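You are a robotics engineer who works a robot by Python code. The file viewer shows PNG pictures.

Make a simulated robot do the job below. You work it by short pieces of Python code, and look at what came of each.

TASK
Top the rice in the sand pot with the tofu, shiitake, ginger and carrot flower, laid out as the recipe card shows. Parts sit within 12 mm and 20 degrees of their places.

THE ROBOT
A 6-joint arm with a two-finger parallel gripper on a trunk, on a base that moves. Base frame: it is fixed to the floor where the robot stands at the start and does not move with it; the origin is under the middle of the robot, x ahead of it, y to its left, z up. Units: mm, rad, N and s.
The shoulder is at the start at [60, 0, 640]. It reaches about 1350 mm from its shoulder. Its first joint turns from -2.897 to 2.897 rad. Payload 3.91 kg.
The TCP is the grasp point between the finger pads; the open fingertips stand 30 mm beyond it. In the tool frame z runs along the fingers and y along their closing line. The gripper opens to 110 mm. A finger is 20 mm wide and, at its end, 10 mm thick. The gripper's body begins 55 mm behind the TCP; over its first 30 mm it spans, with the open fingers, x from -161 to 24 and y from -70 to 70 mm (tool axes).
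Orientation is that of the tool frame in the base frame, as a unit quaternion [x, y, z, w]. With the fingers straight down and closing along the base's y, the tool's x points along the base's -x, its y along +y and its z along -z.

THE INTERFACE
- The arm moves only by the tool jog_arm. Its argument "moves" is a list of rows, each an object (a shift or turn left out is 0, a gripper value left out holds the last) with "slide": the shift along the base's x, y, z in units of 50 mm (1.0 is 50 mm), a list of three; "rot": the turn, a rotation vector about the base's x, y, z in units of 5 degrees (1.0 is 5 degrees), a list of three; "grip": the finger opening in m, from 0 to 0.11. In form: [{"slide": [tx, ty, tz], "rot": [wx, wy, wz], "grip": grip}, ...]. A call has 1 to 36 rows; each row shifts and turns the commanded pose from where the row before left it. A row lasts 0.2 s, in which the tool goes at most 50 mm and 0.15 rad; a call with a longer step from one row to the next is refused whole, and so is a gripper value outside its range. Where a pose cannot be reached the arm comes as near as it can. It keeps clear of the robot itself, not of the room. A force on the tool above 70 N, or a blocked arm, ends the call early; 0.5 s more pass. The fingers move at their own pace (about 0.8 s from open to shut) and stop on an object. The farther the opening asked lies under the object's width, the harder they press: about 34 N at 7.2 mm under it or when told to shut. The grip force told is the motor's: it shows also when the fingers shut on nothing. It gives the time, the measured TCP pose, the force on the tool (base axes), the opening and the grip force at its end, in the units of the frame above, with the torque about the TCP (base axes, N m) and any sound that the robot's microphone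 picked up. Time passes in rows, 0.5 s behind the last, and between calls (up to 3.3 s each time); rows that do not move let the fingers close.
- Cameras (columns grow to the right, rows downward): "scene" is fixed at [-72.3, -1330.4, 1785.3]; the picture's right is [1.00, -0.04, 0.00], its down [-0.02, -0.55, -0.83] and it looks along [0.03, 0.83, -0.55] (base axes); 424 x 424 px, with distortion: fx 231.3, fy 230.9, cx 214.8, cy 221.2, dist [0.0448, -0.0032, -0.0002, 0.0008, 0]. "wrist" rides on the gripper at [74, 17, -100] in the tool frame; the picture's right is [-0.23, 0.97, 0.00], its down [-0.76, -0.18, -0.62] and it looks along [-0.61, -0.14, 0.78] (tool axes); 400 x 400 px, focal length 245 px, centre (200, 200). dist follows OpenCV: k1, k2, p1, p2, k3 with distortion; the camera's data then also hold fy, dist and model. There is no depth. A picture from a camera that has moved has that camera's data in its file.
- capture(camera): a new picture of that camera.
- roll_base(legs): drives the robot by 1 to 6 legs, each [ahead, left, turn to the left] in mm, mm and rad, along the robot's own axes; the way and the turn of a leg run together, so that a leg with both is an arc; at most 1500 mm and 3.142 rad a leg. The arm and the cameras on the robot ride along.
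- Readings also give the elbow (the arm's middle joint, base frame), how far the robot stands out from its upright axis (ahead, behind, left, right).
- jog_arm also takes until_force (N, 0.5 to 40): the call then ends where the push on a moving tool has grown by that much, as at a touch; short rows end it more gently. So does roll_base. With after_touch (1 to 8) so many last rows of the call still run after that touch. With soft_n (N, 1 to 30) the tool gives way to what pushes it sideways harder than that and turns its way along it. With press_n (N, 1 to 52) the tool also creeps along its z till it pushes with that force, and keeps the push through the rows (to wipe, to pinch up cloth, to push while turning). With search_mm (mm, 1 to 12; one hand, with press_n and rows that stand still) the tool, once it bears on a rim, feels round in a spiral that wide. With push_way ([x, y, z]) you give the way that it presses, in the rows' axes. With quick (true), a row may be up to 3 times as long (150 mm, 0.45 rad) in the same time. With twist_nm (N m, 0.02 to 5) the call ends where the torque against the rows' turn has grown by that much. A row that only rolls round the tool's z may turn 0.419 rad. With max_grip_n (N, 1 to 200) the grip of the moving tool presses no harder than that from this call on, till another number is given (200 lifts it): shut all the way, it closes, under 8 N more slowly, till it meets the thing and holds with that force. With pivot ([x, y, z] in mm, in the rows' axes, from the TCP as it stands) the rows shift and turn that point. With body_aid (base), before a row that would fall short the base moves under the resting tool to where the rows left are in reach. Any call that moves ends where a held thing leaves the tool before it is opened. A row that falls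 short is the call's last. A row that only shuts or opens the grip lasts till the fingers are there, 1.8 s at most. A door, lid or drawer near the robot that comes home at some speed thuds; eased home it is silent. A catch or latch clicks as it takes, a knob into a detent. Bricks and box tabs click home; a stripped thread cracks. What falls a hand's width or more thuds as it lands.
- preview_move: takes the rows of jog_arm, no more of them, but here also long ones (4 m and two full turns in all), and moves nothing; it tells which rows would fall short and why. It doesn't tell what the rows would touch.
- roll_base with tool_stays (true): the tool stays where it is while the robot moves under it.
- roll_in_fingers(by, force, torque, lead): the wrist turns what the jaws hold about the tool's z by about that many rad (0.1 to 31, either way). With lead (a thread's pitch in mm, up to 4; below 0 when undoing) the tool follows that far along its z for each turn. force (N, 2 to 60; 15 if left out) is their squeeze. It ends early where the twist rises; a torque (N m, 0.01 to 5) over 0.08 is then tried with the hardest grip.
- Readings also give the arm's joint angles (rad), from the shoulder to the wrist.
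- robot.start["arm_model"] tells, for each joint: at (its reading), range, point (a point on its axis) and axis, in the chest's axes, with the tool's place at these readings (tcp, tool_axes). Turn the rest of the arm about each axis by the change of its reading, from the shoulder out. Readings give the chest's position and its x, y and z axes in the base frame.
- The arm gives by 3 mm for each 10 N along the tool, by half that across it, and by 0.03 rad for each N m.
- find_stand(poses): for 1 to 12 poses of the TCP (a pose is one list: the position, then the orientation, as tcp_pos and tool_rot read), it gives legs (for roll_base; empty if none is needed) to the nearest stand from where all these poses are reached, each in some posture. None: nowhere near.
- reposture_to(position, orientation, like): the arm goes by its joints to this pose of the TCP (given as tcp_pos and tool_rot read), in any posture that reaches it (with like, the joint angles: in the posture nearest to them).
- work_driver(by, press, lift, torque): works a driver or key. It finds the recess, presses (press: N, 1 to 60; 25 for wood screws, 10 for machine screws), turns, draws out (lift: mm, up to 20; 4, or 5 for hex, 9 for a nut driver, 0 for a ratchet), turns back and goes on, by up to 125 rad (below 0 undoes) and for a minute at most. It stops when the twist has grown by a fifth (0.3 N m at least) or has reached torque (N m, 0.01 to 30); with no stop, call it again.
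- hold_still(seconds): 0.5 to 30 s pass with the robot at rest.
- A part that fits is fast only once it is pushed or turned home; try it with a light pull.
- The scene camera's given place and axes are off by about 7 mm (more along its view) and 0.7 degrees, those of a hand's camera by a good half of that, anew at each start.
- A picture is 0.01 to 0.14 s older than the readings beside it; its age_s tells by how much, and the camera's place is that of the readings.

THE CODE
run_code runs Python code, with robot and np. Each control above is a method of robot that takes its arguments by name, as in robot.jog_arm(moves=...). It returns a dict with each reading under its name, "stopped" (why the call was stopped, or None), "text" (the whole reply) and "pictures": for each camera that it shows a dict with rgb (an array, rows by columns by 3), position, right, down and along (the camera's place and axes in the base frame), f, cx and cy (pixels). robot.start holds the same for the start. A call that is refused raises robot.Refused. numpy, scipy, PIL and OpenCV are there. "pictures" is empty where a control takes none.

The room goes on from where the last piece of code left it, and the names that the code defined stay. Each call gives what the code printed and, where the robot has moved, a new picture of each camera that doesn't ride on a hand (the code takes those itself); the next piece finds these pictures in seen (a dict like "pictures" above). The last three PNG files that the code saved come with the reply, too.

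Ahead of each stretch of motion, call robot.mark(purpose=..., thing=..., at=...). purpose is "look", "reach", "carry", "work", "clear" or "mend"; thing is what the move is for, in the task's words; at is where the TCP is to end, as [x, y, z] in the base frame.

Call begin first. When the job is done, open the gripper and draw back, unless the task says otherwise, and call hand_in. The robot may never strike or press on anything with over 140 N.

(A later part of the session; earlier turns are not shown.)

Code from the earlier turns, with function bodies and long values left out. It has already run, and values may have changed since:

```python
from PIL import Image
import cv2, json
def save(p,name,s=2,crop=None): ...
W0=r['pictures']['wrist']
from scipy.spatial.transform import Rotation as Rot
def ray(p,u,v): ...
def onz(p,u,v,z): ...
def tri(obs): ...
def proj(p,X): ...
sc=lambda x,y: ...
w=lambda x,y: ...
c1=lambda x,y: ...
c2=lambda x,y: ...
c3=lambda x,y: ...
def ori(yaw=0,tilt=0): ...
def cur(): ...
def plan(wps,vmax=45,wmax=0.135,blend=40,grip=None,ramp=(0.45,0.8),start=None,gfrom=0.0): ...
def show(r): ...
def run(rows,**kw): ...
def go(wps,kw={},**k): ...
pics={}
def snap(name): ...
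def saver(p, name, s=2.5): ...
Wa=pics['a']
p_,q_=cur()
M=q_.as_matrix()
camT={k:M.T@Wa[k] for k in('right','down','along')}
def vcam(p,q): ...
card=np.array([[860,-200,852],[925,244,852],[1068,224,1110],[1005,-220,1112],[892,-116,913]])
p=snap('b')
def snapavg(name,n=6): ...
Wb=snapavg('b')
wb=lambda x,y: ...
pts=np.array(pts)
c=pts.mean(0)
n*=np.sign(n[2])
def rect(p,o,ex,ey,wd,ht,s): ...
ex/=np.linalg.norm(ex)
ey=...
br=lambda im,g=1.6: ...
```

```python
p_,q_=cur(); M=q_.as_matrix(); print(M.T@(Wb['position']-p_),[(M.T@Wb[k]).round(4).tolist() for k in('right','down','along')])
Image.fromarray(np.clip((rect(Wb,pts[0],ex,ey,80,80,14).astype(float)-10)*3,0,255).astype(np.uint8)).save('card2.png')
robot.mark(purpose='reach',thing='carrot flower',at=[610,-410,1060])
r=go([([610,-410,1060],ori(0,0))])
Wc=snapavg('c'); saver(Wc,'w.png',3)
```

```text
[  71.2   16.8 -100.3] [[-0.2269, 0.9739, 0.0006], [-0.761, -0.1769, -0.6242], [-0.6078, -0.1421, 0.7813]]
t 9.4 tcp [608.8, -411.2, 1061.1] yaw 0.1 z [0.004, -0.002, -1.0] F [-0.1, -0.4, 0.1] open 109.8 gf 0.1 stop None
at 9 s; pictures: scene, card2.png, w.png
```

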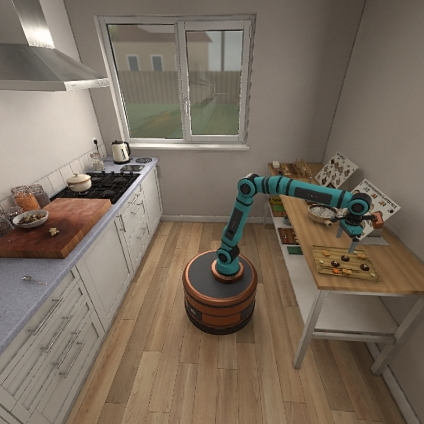

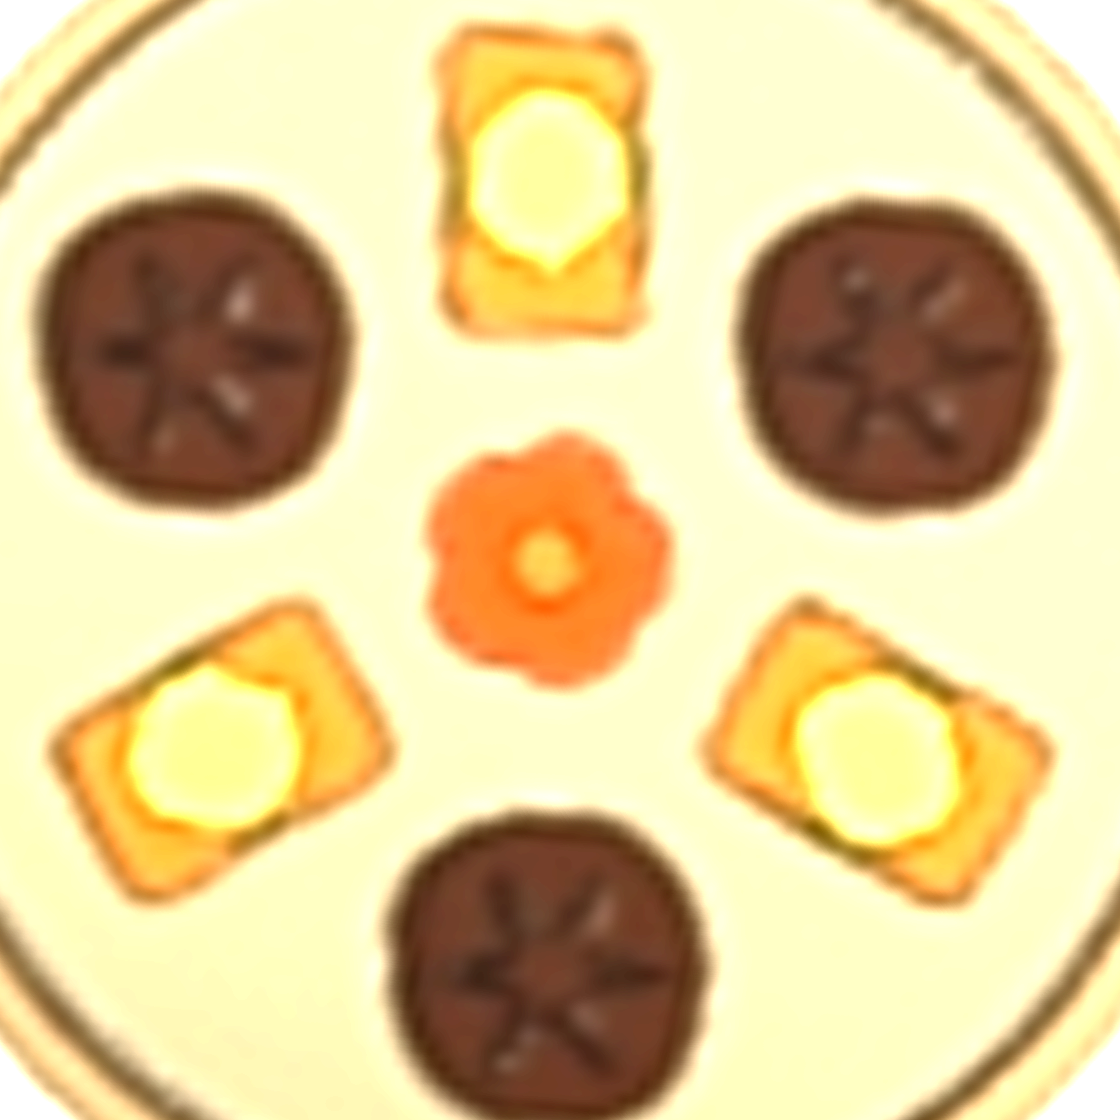

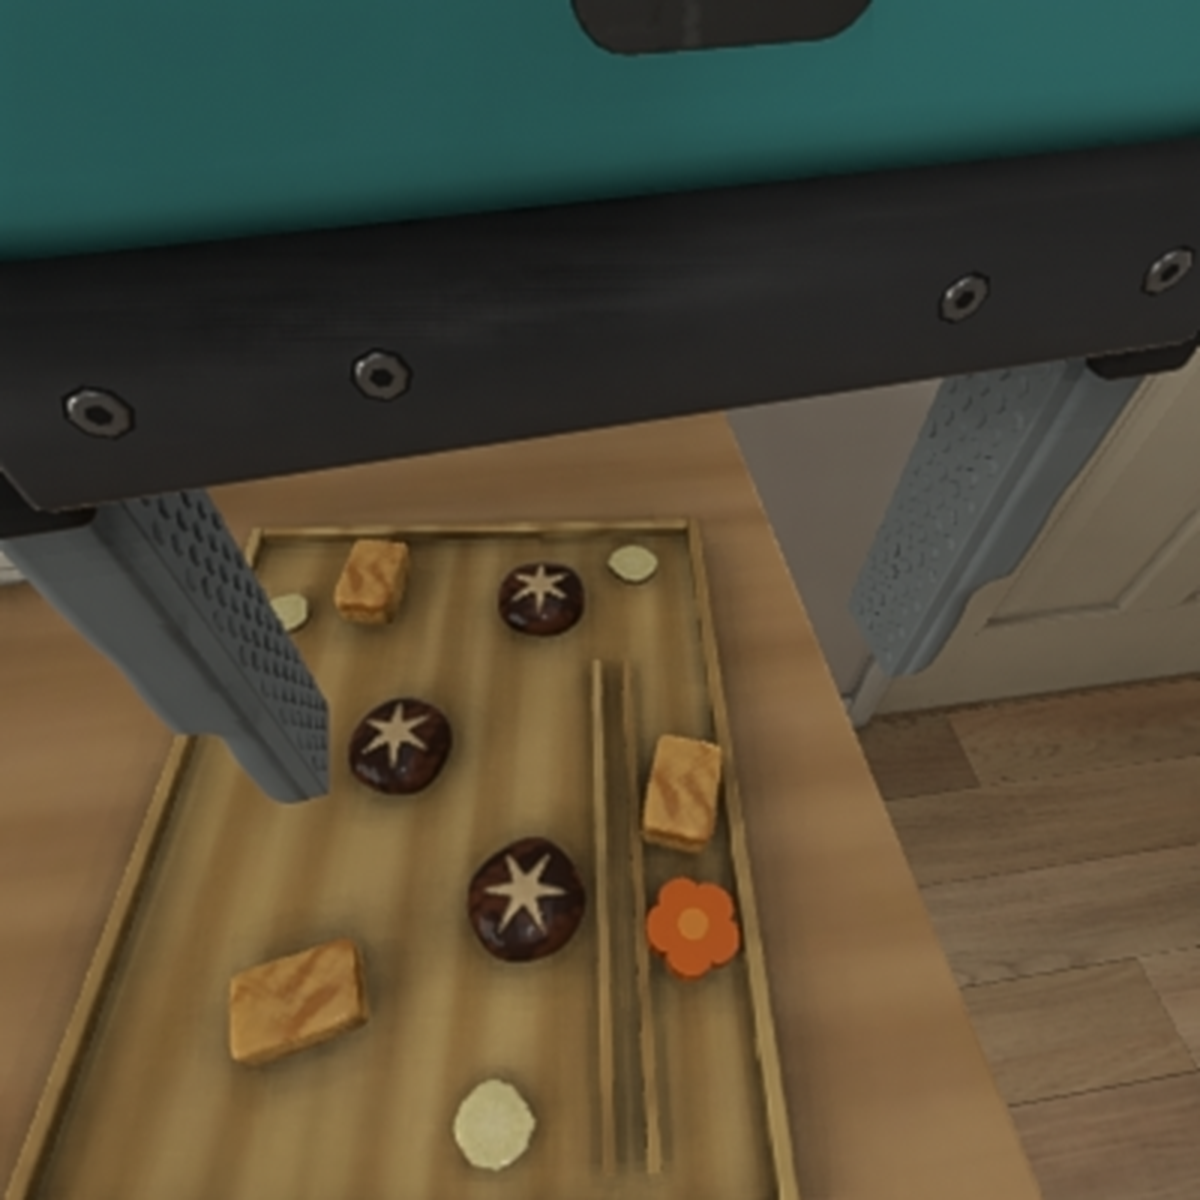

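```python
r=robot.capture(camera='wrist'); print(r['text']); print(r.keys())
print({k:v for k,v in Wc.items() if k!='rgb'})
def top(p,c,z,wd,ht,s,g=1.4,grid=20):
    # up = +x, left = +y
    im=br(rect(p,[c[0],c[1],z],np.array([0,-1.,0]),np.array([-1.,0,0]),wd,ht,s),g).copy()
    if grid:
        for x in np.arange(np.ceil((c[0]-ht/2)/grid)*grid,c[0]+ht/2,grid):
            v=int((c[0]+ht/2-x)*s); cv2.line(im,(0,v),(12,v),(0,0,255),1); cv2.putText(im,'%d'%x,(14,v+4),0,.45,(0,0,255),1)
        for y in np.arange(np.ceil((c[1]-wd/2)/grid)*grid,c[1]+wd/2,grid):
            u=int((c[1]+wd/2-y)*s); cv2.line(im,(u,0),(u,12),(0,0,255),1); cv2.putText(im,'%d'%y,(u-18,26),0,.45,(0,0,255),1)
    return im
for n,a,b in [('carrot',(622,586),(692,924)),('ging',(713,529),(494,1124)),('shi',(692,598),(526,890)),('traycorner',(600,494),None),('chop1',(651,517),(654,1172)),('chop2',(668,517),(609,1172))]:
    if b: print(n,tri([(W0,*w(*a)),(Wc,*wb(*b))]))
for n,a,b in [('ging',(105,431),(286,612)),('tofu',(46,447),(372,572)),('traycorner',(168,485),(256,530))]:
    print(n,tri([(Wa,*w(*a)),(Wc,*wb(*b))]))
Image.fromarray(top(Wc,(690,-380),858,330,360,3.2)).save('t.png')
save(W0,'w0.png',10,(225,185,340,260))
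```

```text
taken
dict_keys(['stopped', 'text', 'taken', 'pictures'])
{'position': array([ 534.5, -394.7, 1161.2]), 'right': array([0.2, 1. , 0. ]), 'down': array([ 0.8, -0.2,  0.6]), 'along': array([ 0.6, -0.1, -0.8]), 'f': 245.4, 'cx': 200.0, 'cy': 200.0, 'age_s': 0.027}
carrot (array([ 601.2, -446.2,  875.6]), [1.0, 1.0])
ging (array([ 558.6, -367.1,  869.6]), [1.6, 1.6])
shi (array([ 625.7, -389.1,  879.4]), [1.1, 1.1])
chop1 (array([ 535.3, -414.3,  868.6]), [1.8, 1.8])
chop2 (array([ 538.5, -400.9,  868.4]), [2.1, 2.1])
ging (array([ 785.6, -294.7,  873.4]), [0.7, 0.7])
tofu (array([ 788.7, -339.2,  883.7]), [3.7, 3.7])
traycorner (array([ 845. , -278. ,  876.1]), [0.2, 0.2])
at 9 s; pictures: t.png, w0.png
```

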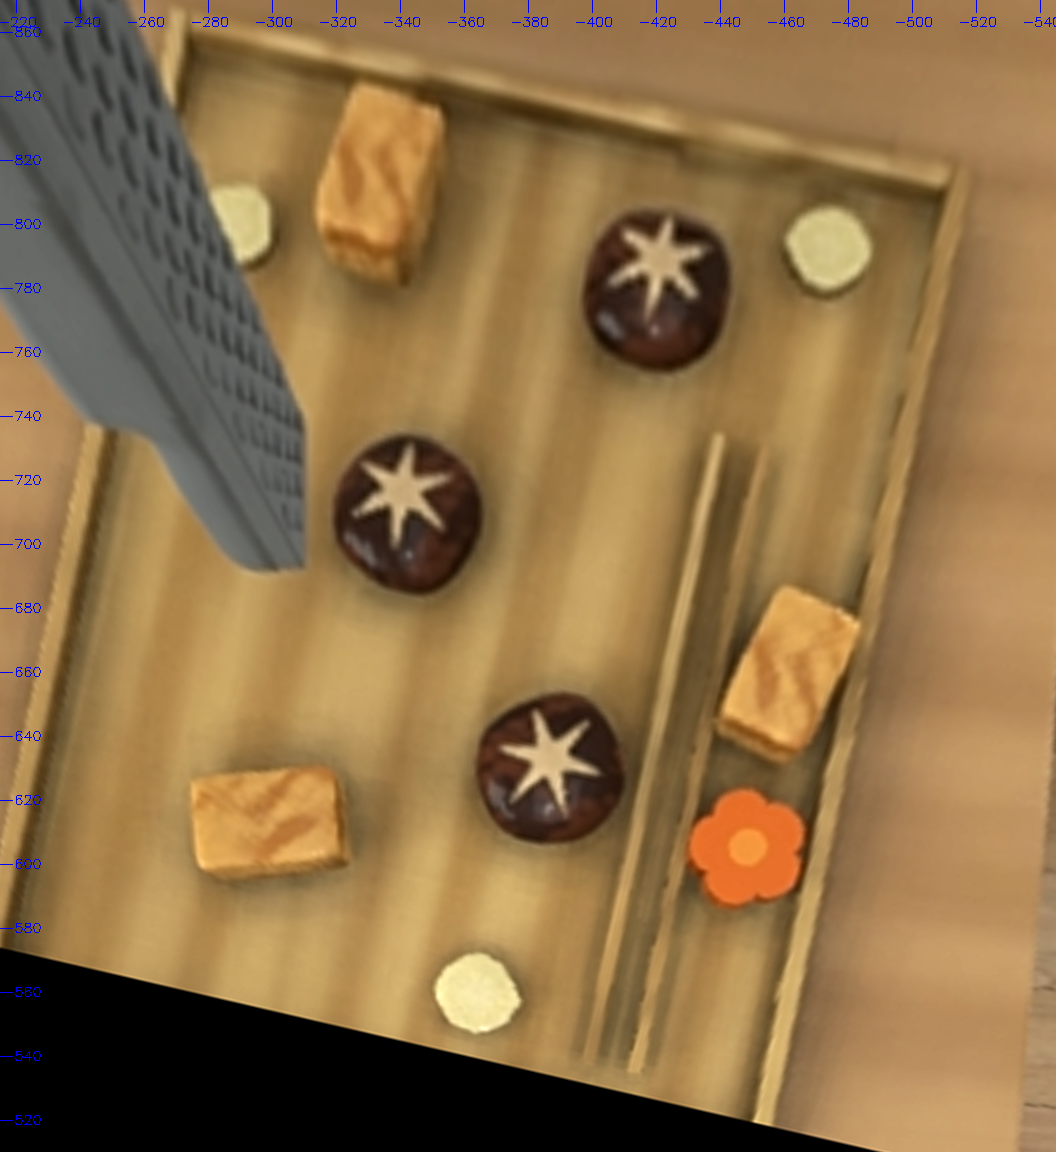

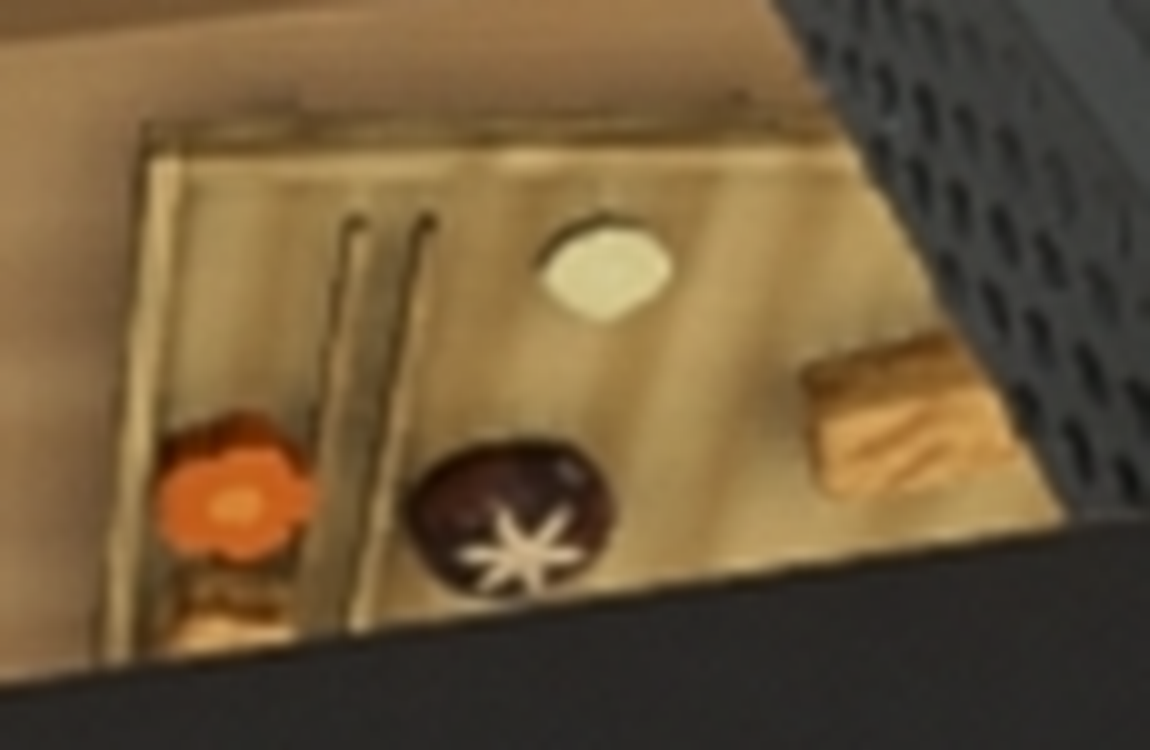

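```python
M=cur()[1].as_matrix(); print(M.T@(Wc['position']-cur()[0]))
rt=np.array([-0.2269,0.9739,0.0]); al=np.array([-0.6080,-0.1417,0.7812]); al/=np.linalg.norm(al); rt-=al*(al@rt); rt/=np.linalg.norm(rt); dn=np.cross(al,rt)
CT=dict(position=np.array([74,17,-100.]),right=rt,down=dn,along=al,f=245.4,cx=200,cy=200)
def over(p,cam,crop,s,P,name,g=1.8):
    im=br(cv2.resize(p['rgb'][crop[1]:crop[3],crop[0]:crop[2]],None,fx=s,fy=s,interpolation=cv2.INTER_CUBIC),g).copy()
    for (u,v) in proj(cam,np.array(P,float)):
        cv2.circle(im,(int((u-crop[0])*s),int((v-crop[1])*s)),3,(255,0,0),-1)
    Image.fromarray(im).save(name)
P=[(x,sg*y,z) for sg in(1,-1) for x in(10,-10) for y in(54.9,64.9) for z in(30,20,10,0)]
print(proj(CT,np.array(P[::4],float)))
over(Wc,CT,(275,115,375,215),10,P,'f1.png'); over(Wc,CT,(40,160,140,260),10,P,'f2.png')
```

```text
[  73.9   16.4 -100.4]
[[293.4 128.8]
 [312.3 124.8]
 [293.3 160.1]
 [310.6 156.7]
 [109.6 167.9]
 [ 94.7 171. ]
 [123.2 193.2]
 [109.3 195.9]]
at 9 s; pictures: f1.png, f2.png
```

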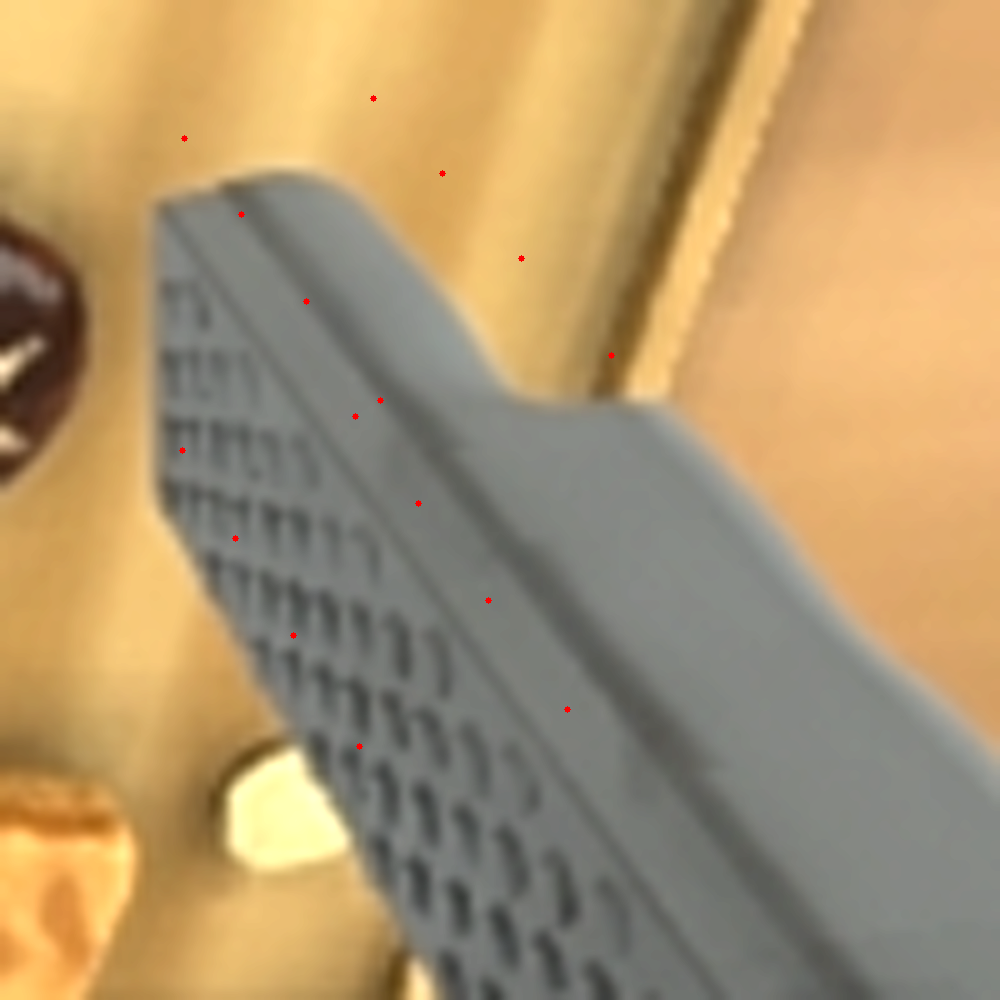

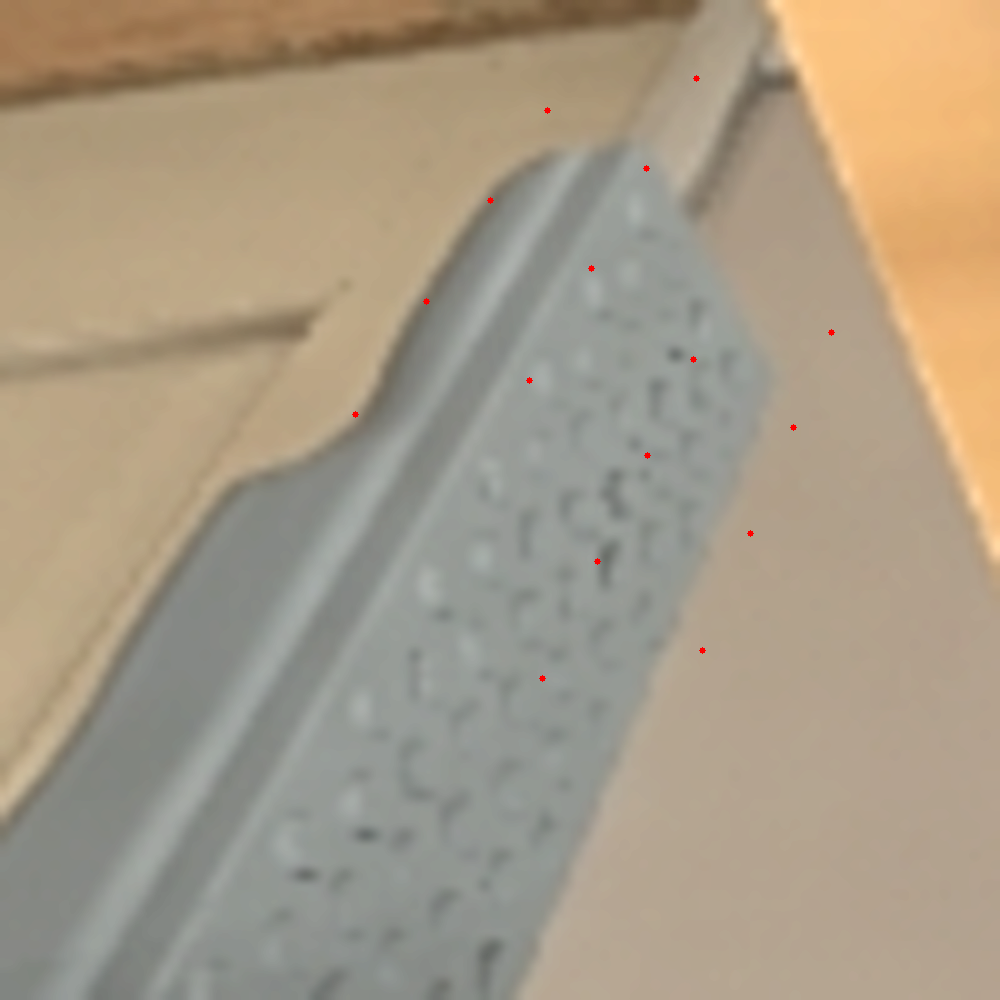

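```python
from scipy.optimize import least_squares
# continuous pixel coordinates from here on (pixel edges at integers)
def rect(p,o,ex,ey,wd,ht,s):
    xs=(np.arange(int(wd*s))+.5)/s-wd/2; ys=(np.arange(int(ht*s))+.5)/s-ht/2
    X,Y=np.meshgrid(xs,ys); P=np.array(o)+X[...,None]*ex+Y[...,None]*ey
    uv=(proj(p,P.reshape(-1,3)).reshape(*X.shape,2)-.5).astype(np.float32)
    return cv2.remap(p['rgb'],uv[...,0],uv[...,1],cv2.INTER_CUBIC)
def fix(p,x):
    A=np.stack([p['right'],p['down'],p['along']],1); U,_,Vt=np.linalg.svd(A); A=U@Vt
    B=A@Rot.from_rotvec(np.radians(x[3:6])).as_matrix()
    q=dict(p); q.update(position=np.array(p['position'])+A@x[:3],right=B[:,0],down=B[:,1],along=B[:,2]); return q
pics['0']=W0
wa=lambda x,y:(x/2.5,y/2.5); wu=lambda x,y:(400-x/3,400-y/3); w0=lambda x,y:(225+x/10,185+y/10)
tracks={
 'carrot':[('0',*w0(237,503)),('c',*wu(692,924))],
 'g1':[('0',*w0(606,272)),('c',*wu(494,1124))],
 's1':[('0',*w0(519,553)),('c',*wu(526,890))],
 'g2':[('a',*wa(105,430))],
 'c1':[('a',*wa(374,534)),('b',*wu(872,1015))],
 'c3':[('a',*wa(670,597)),('b',*wu(322,916))],
 'c4':[('a',*wa(452,627)),('b',*wu(700,840))],
 'c5':[('a',*wa(257,636)),('b',*wu(1051,798))],
 'tc':[('a',*wa(168,485)),('c',*wu(256,530))],
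}
FO=np.array([[290.5,135.5],[290.7,165.0],[104.2,174.2],[117.5,197.8]])
def ba(tracks,extra=None):
    tr={k:v for k,v in tracks.items() if len(v)>1}; names=sorted({o[0] for v in tr.values() for o in v})
    X0=np.concatenate([tri([(pics[n],u,v) for n,u,v in o])[0] for o in tr.values()])
    def res(x):
        m=x[:6]; hw,zt=x[6:8]; pe=x[8:8+6*len(names)].reshape(-1,6); X=x[8+6*len(names):].reshape(-1,3)
        cams={n:fix(pics[n],m+pe[i]) for i,n in enumerate(names)}
        R=[m[:3]/2.5,m[3:]/.3,[(hw-10)/1,(zt-30)/.5],pe[:,:3].ravel()/.5,pe[:,3:].ravel()/.1]
        R.append((proj(fix(CT,m),np.array([[hw,54.9,zt],[-hw,54.9,zt],[hw,-54.9,zt],[-hw,-54.9,zt]]))-FO).ravel()/.4)
        for Xi,o in zip(X,tr.values()):
            for n,u,v in o: R.append((proj(cams[n],Xi)[0]-[u,v])/.5)
        if extra: R.append(extra(dict(zip(tr,X))))
        return np.concatenate(R)
    s=least_squares(res,np.r_[np.zeros(6),10,30,np.zeros(6*len(names)),X0],loss='soft_l1',f_scale=2)
    x=s.x; cov=np.linalg.inv(s.jac.T@s.jac); sd=np.sqrt(np.diag(cov))
    print('mount',x[:8].round(2).tolist(),'sd',sd[:8].round(2).tolist(),'cost',round(s.cost,1))
    pe=x[8:8+6*len(names)].reshape(-1,6)
    X=dict(zip(tr,x[8+6*len(names):].reshape(-1,3))); S=dict(zip(tr,sd[8+6*len(names):].reshape(-1,3)))
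    for k in X: print(k,X[k],S[k])
    return x[:6],dict(zip(names,pe)),X
mount,pe,X=ba(tracks)
C=lambda n:fix(pics[n],mount+pe.get(n,0))
Image.fromarray(top(C('c'),(625,-440),X['carrot'][2],110,130,8,grid=10)).save('t.png')
Image.fromarray(top(C('0'),(605,-440),X['carrot'][2],110,110,8,g=1.1,grid=10)).save('t2.png')
Image.fromarray(top(C('a'),(745,60),935,320,260,3.5,g=1.1,grid=20)).save('t3.png')
```

```text
mount [1.8, -3.48, 2.3, 0.03, 0.27, -0.07, 9.4, 29.79] sd [0.64, 0.72, 0.5, 0.24, 0.21, 0.11, 0.14, 0.5] cost 3.7
carrot [ 600.4 -441.3  875.9] [1.3 1.2 3.3]
g1 [ 558.1 -362.6  868.8] [1.1 1.  3. ]
s1 [ 624.  -384.7  880.9] [1.5 1.  3.8]
c1 [ 887.7 -107.5  916. ] [9.6 3.9 9.3]
c3 [935.4 116.4 973.8] [6.6 2.5 4.4]
c4 [923.2 -51.  986.3] [18.3  3.3 11.6]
c5 [ 911.4 -200.2  984.1] [12.6  8.5  8.5]
tc [ 846.7 -272.8  872.2] [1.9 1.6 1.9]
at 9 s; pictures: t.png, t2.png, t3.png
```

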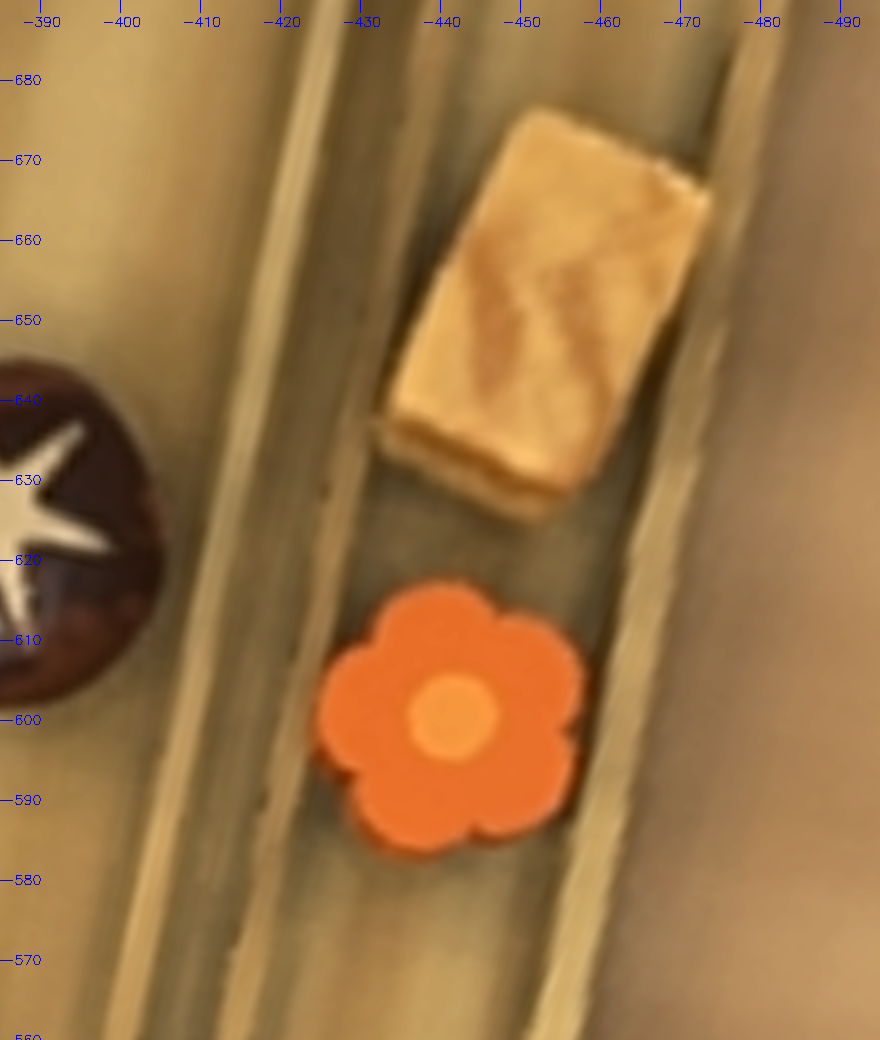

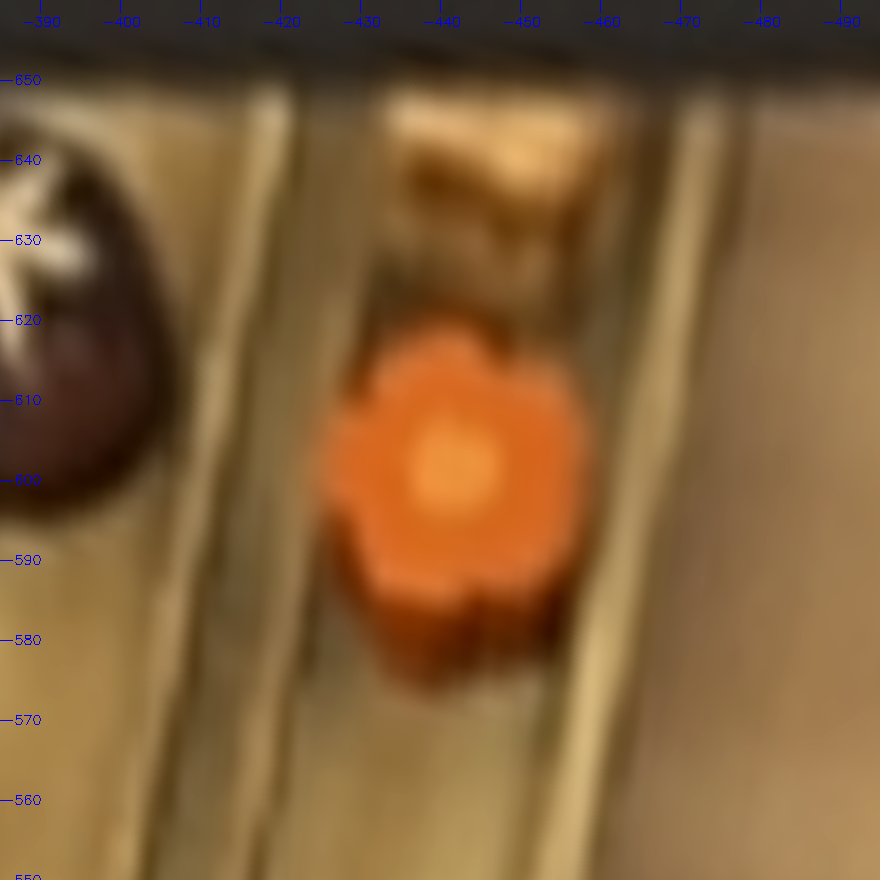

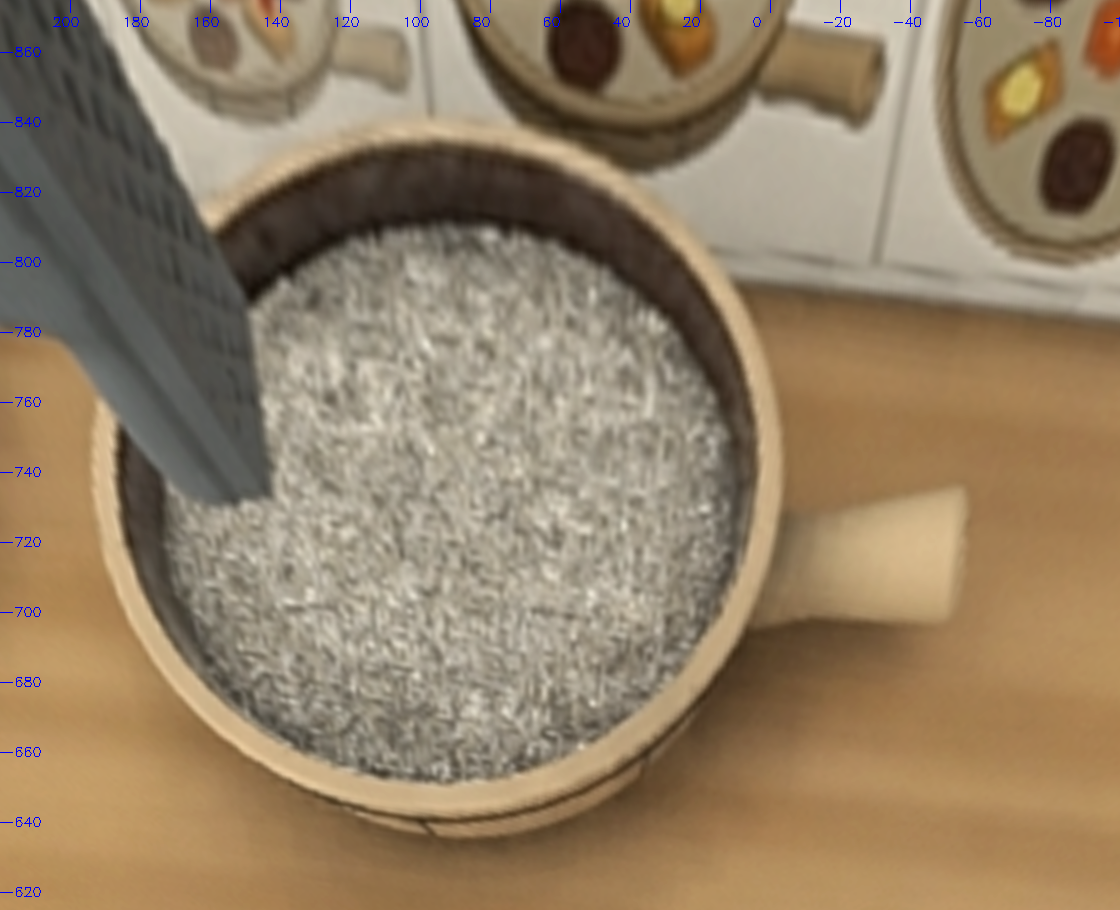

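```python
rows=plan([([599.6,-441,945],ori(-110))],grip=39,wmax=.14)
print(len(rows),robot.preview_move(moves=rows)['text'])
robot.mark(purpose='reach',thing='carrot flower',at=[599.6,-441,898])
r=run(rows); print(r['joint angles'])
Wd=snapavg('d'); saver(Wd,'w.png',3)
def toolpos(p):
    A=np.stack([p['right'],p['down'],p['along']],1); U,_,Vt=np.linalg.svd(A); A=U@Vt
    M=A@np.stack([CT['right'],CT['down'],CT['along']],1).T
    return np.array(p['position'])-M@CT['position'],Rot.from_matrix(M)
print(toolpos(Wd)[0])
Image.fromarray(top(C('d'),(620,-440),X['carrot'][2],110,130,8,grid=10)).save('t.png')
```

```text
16 every row is in reach
t 13.1 tcp [599.5, -438.8, 942.6] yaw -109.9 z [0.0, 0.01, -1.0] F [-0.4, 0.0, 0.2] open 38.6 gf 0.0 stop None
[0.684, 0.173, 0.0, 1.6, 0.007, 1.368, 1.23]
[ 601.  -440.8  942.9]
at 13 s; pictures: scene, w.png, t.png
```

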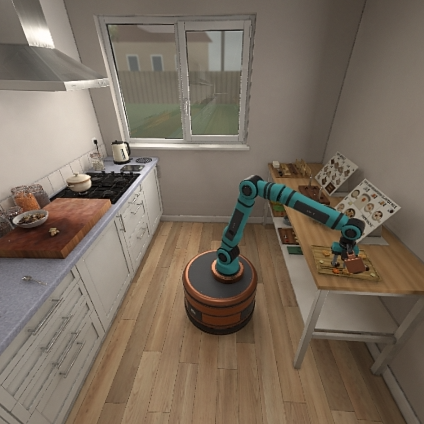

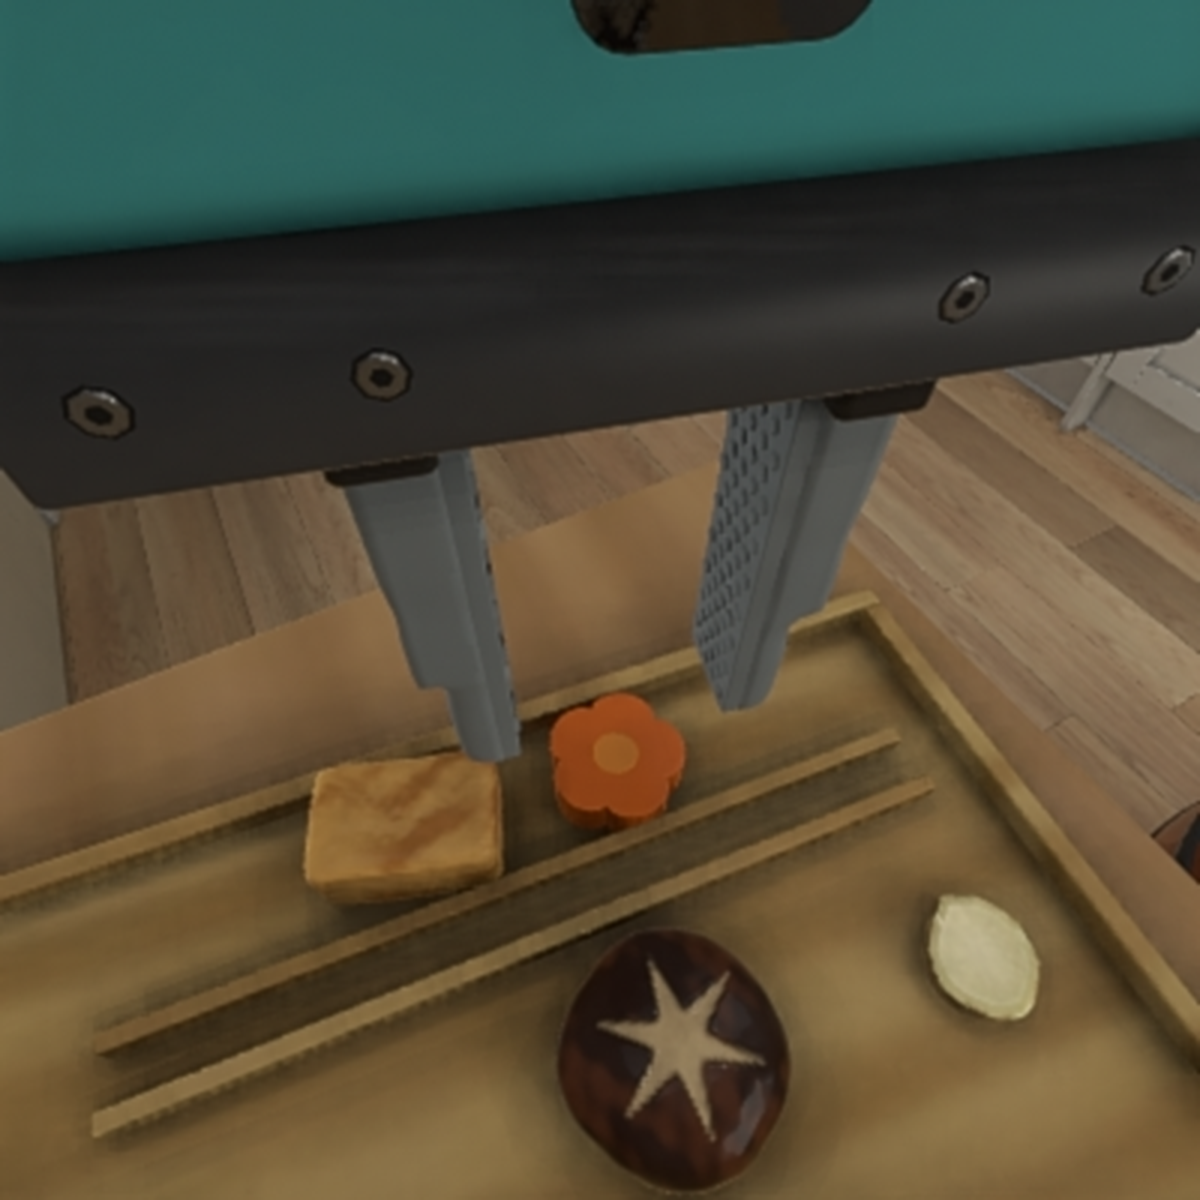

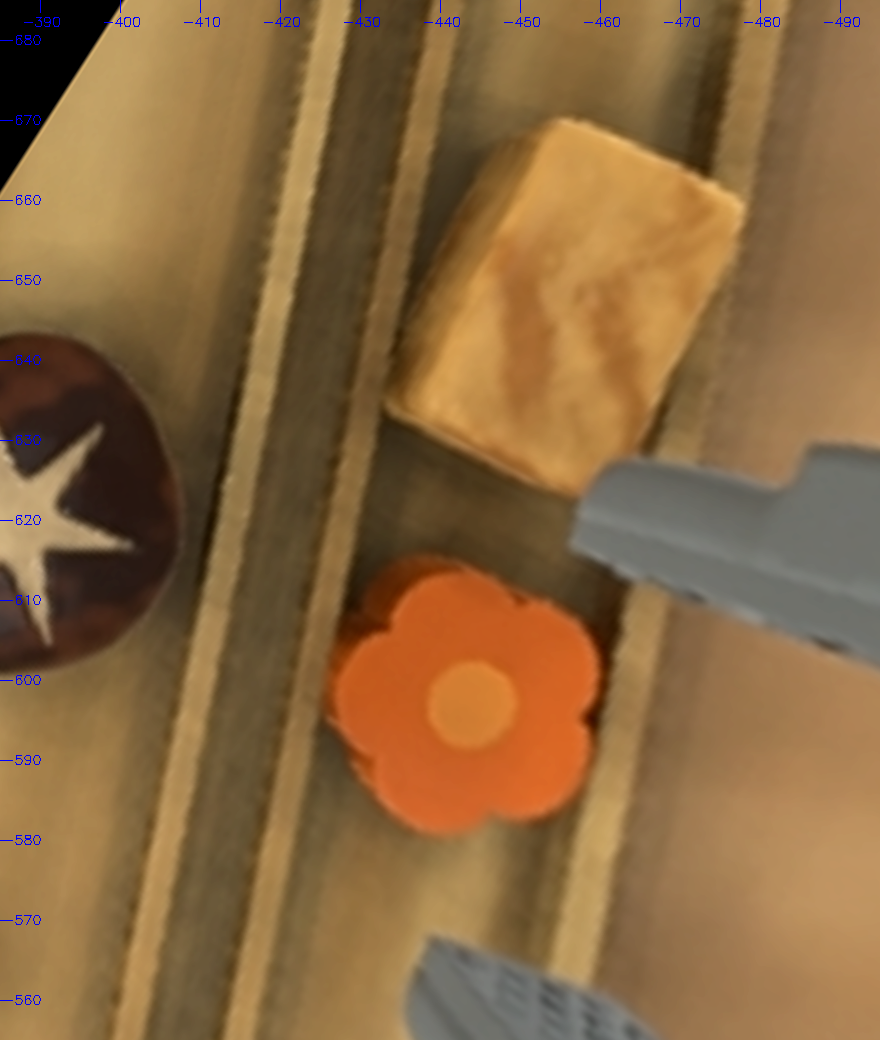

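```python
print(toolpos(Wd)[1].as_matrix().round(4).tolist(), cur()[1].as_matrix().round(4).tolist())
def crop(p,box,s,name,g=1.6):  # upright crop, box in upright 400px coordinates
    im=p['rgb'][::-1,::-1][box[1]:box[3],box[0]:box[2]]
    Image.fromarray(br(cv2.resize(np.ascontiguousarray(im),None,fx=s,fy=s,interpolation=cv2.INTER_CUBIC),g)).save(name)
crop(Wd,(170,190,360,400),6,'d.png'); crop(Wc,(140,210,270,400),6,'c.png'); crop(Wd,(20,220,200,400),6,'d2.png')
```

```text
[[0.3395, 0.9406, 0.001], [0.9406, -0.3395, 0.0077], [0.0076, -0.0017, -1.0]] [[0.3412, 0.94, 0.0003], [0.9399, -0.3412, 0.01], [0.0095, -0.0031, -1.0]]
at 13 s; pictures: d.png, c.png, d2.png
```

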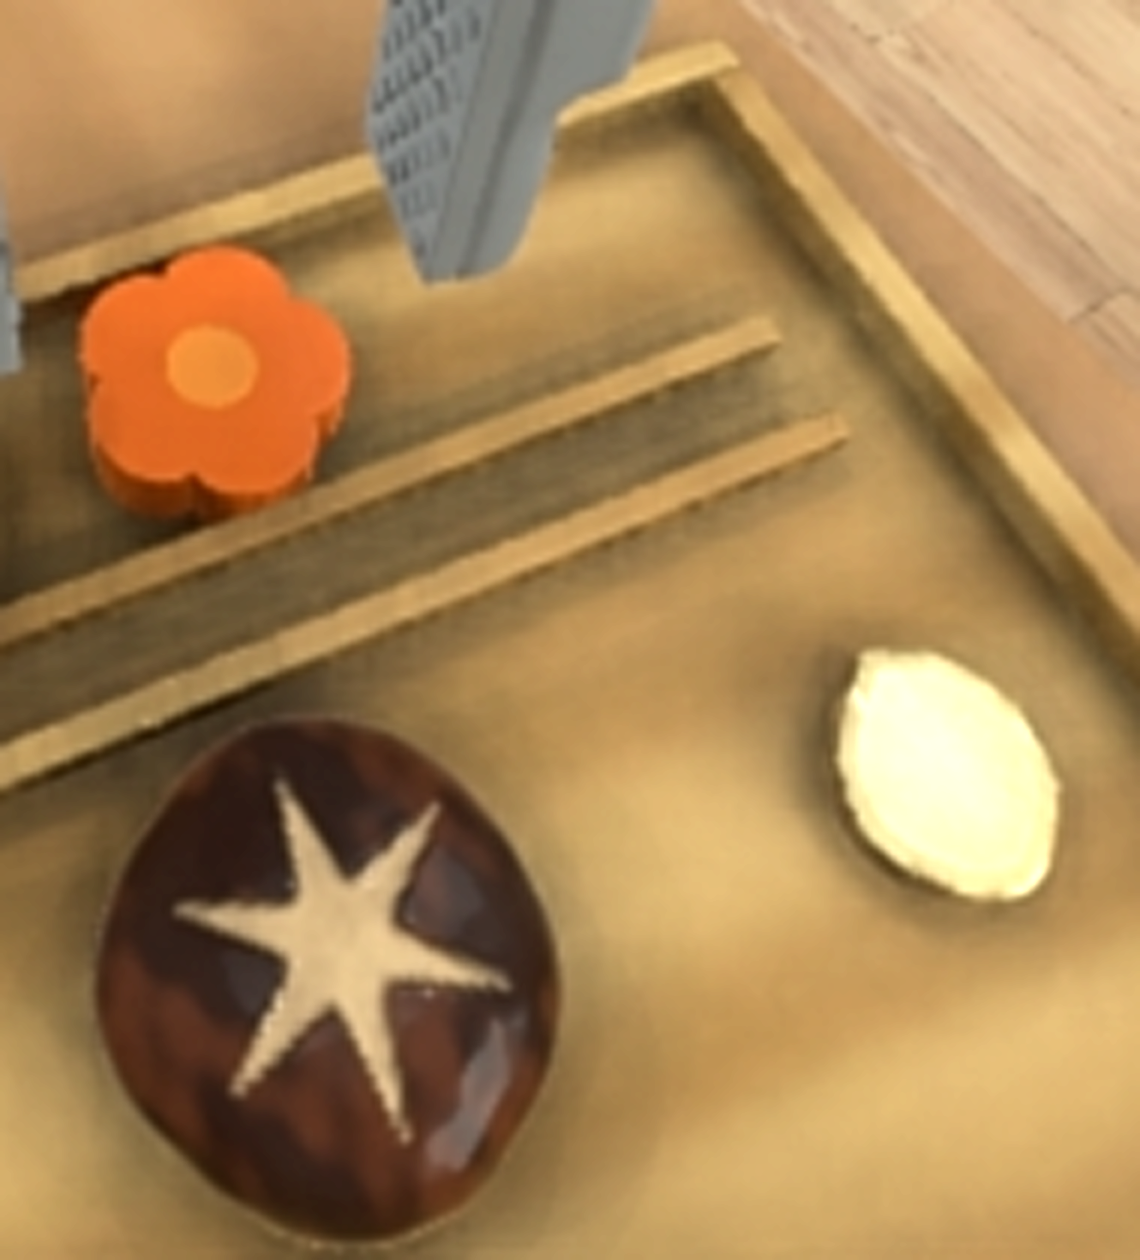

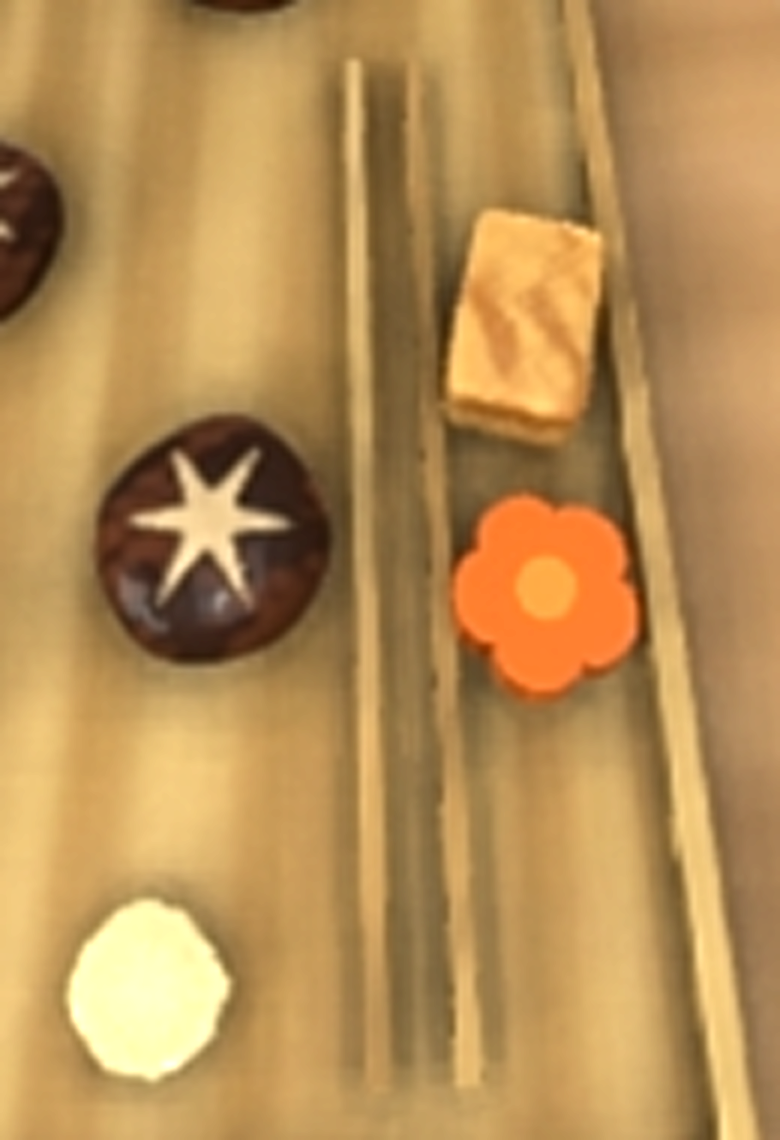

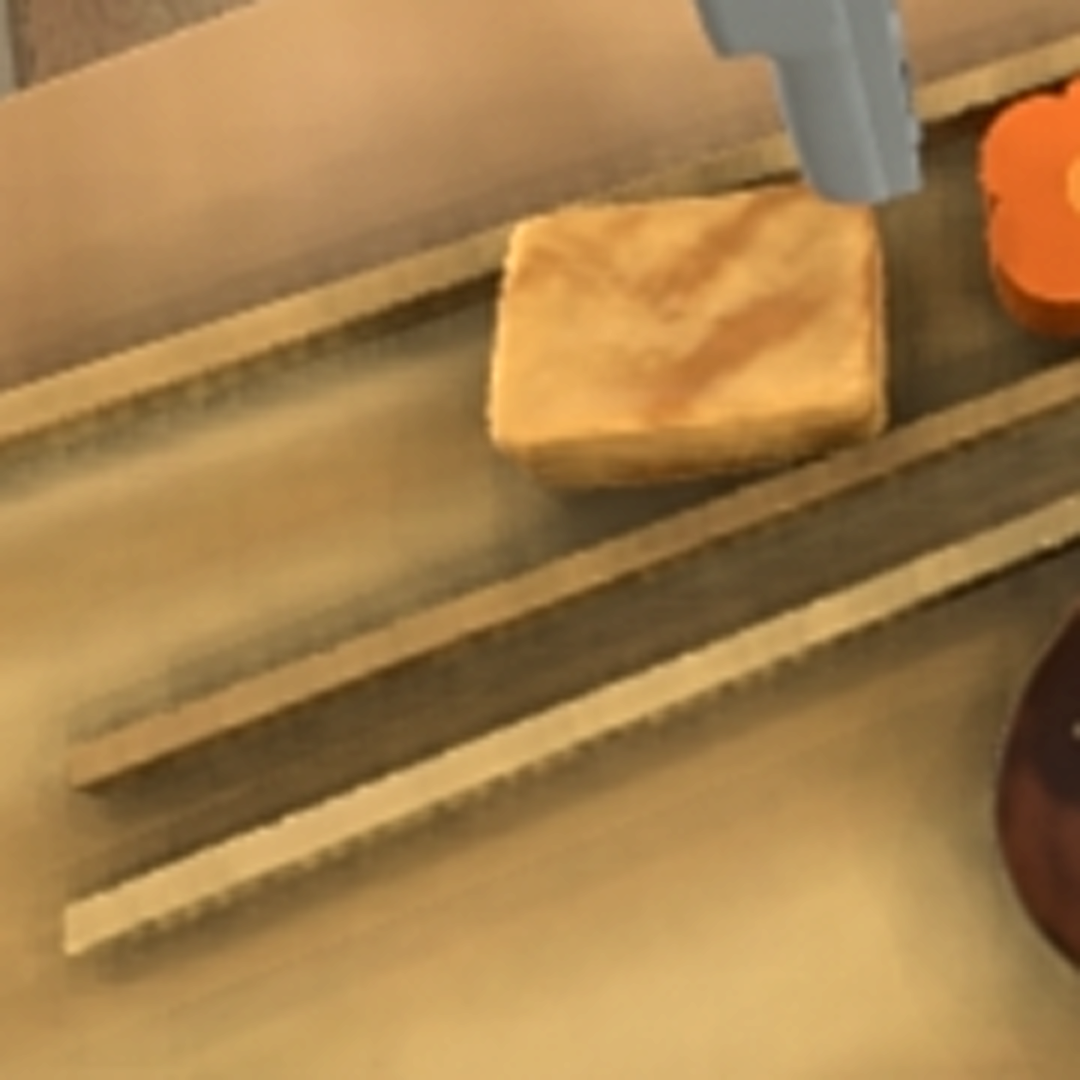

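```python
cd=lambda x,y:(400-170-x/6,400-190-y/6); cc=lambda x,y:(400-140-x/6,400-210-y/6); cd2=lambda x,y:(400-20-x/6,400-220-y/6)
tracks.update({
 'carrot':[('0',*w0(237,503)),('c',*cc(546,587)),('d',*cd(212,367))],
 'g1':[('0',*w0(606,272)),('c',*cc(148,990)),('d',*cd(946,775))],
 's1':[('0',*w0(519,553)),('c',*cc(211,521)),('d',*cd(339,943))],
 'chA0':[('0',*w0(359,233)),('c',*cc(468,1087)),('d',*cd(772,328))],
 'chB0':[('0',*w0(428,230)),('c',*cc(377,1089)),('d',*cd(842,425))],
 'chA1':[('c',*cc(413,62)),('d',*cd2(72,770))],
 'chB1':[('c',*cc(354,60)),('d',*cd2(66,932))],
 'tB':[('c',*cc(602,236)),('d',*cd2(516,222))],
 'tB2':[('c',*cc(484,210)),('d',*cd2(494,445))],
 'tray0':[('0',*w0(152,160)),('d',*cd(722,42))],
 'notch':[('c',*cc(492,647)),('d',*cd(317,421))],
 'notch2':[('c',*cc(478,543)),('d',*cd(193,473))],
})
mount,pe,X=ba(tracks); print(pe)
def foot(im,c,z,wd,ht,s,pos,yaw,op,col=(0,255,0)):
    a=np.radians(yaw); ex_=np.array([np.cos(a),np.sin(a)]); ey_=np.array([-np.sin(a),np.cos(a)])
    for sg in(1,-1):
        P=[np.array(pos[:2])+ex_*i+ey_*sg*j for i,j in((10,op/2),(-10,op/2),(-10,op/2+10),(10,op/2+10))]
        cv2.polylines(im,[np.array([[(c[1]+wd/2-p[1])*s,(c[0]+ht/2-p[0])*s] for p in P]).round().astype(np.int32)],True,col,1,cv2.LINE_AA)
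    return im
ims=[foot(top(C(n),(610,-440),872,80,110,7,grid=10),(610,-440),872,80,110,7,X['carrot'][:2]+[-.6,0],-110,38.6) for n in 'cd']
Image.fromarray(np.hstack(ims)).save('t.png')
```

```text
mount [2.03, -2.77, 2.15, 0.29, 0.18, -0.08, 9.4, 29.75] sd [0.5, 0.57, 0.51, 0.18, 0.16, 0.1, 0.14, 0.51] cost 11.9
carrot [ 598.  -442.3  877.6] [0.6 0.8 1.6]
g1 [ 556.  -363.6  869.4] [0.7 0.6 1.5]
s1 [ 621.6 -385.6  881.9] [0.6 0.6 1.8]
c1 [ 887.4 -108.1  914.1] [9.5 3.9 9.3]
c3 [933.8 115.9 973.1] [6.5 2.5 4.4]
c4 [923.6 -51.5 984.5] [18.1  3.2 11.6]
c5 [ 910.9 -200.9  982.7] [12.6  8.6  8.6]
tc [ 845.6 -273.9  870.1] [1.8 1.2 1.8]
chA0 [ 532.9 -410.5  871.1] [0.7 0.6 1.5]
chB0 [ 535.7 -396.7  871. ] [0.7 0.6 1.5]
chA1 [ 716.7 -447.7  872.5] [1.7 1.4 3.5]
chB1 [ 719.4 -434.   873.2] [1.9 1.3 3.9]
tB [ 659.1 -472.6  884.4] [0.7 1.2 2.2]
tB2 [ 669.7 -450.2  884.4] [0.8 1.2 2.5]
tray0 [ 505.  -447.4  872. ] [0.9 0.8 1.4]
notch [ 591.  -430.2  876.5] [0.6 0.7 1.8]
notch2 [ 607.6 -431.9  879.7] [0.6 0.8 1.9]
{'0': array([ 0.2,  0.1, -0.1, -0. ,  0.1,  0. ]), 'a': array([ 0. ,  0.1, -0.1, -0. ,  0. ,  0. ]), 'b': array([-0.1, -0.3, -0.1,  0.1, -0. ,  0. ]), 'c': array([-0.8, -0.3,  0. ,  0. , -0.1, -0.1]), 'd': array([ 0.1, -0.3, -0.6,  0.1, -0. ,  0. ])}
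at 13 s; pictures: t.png
```

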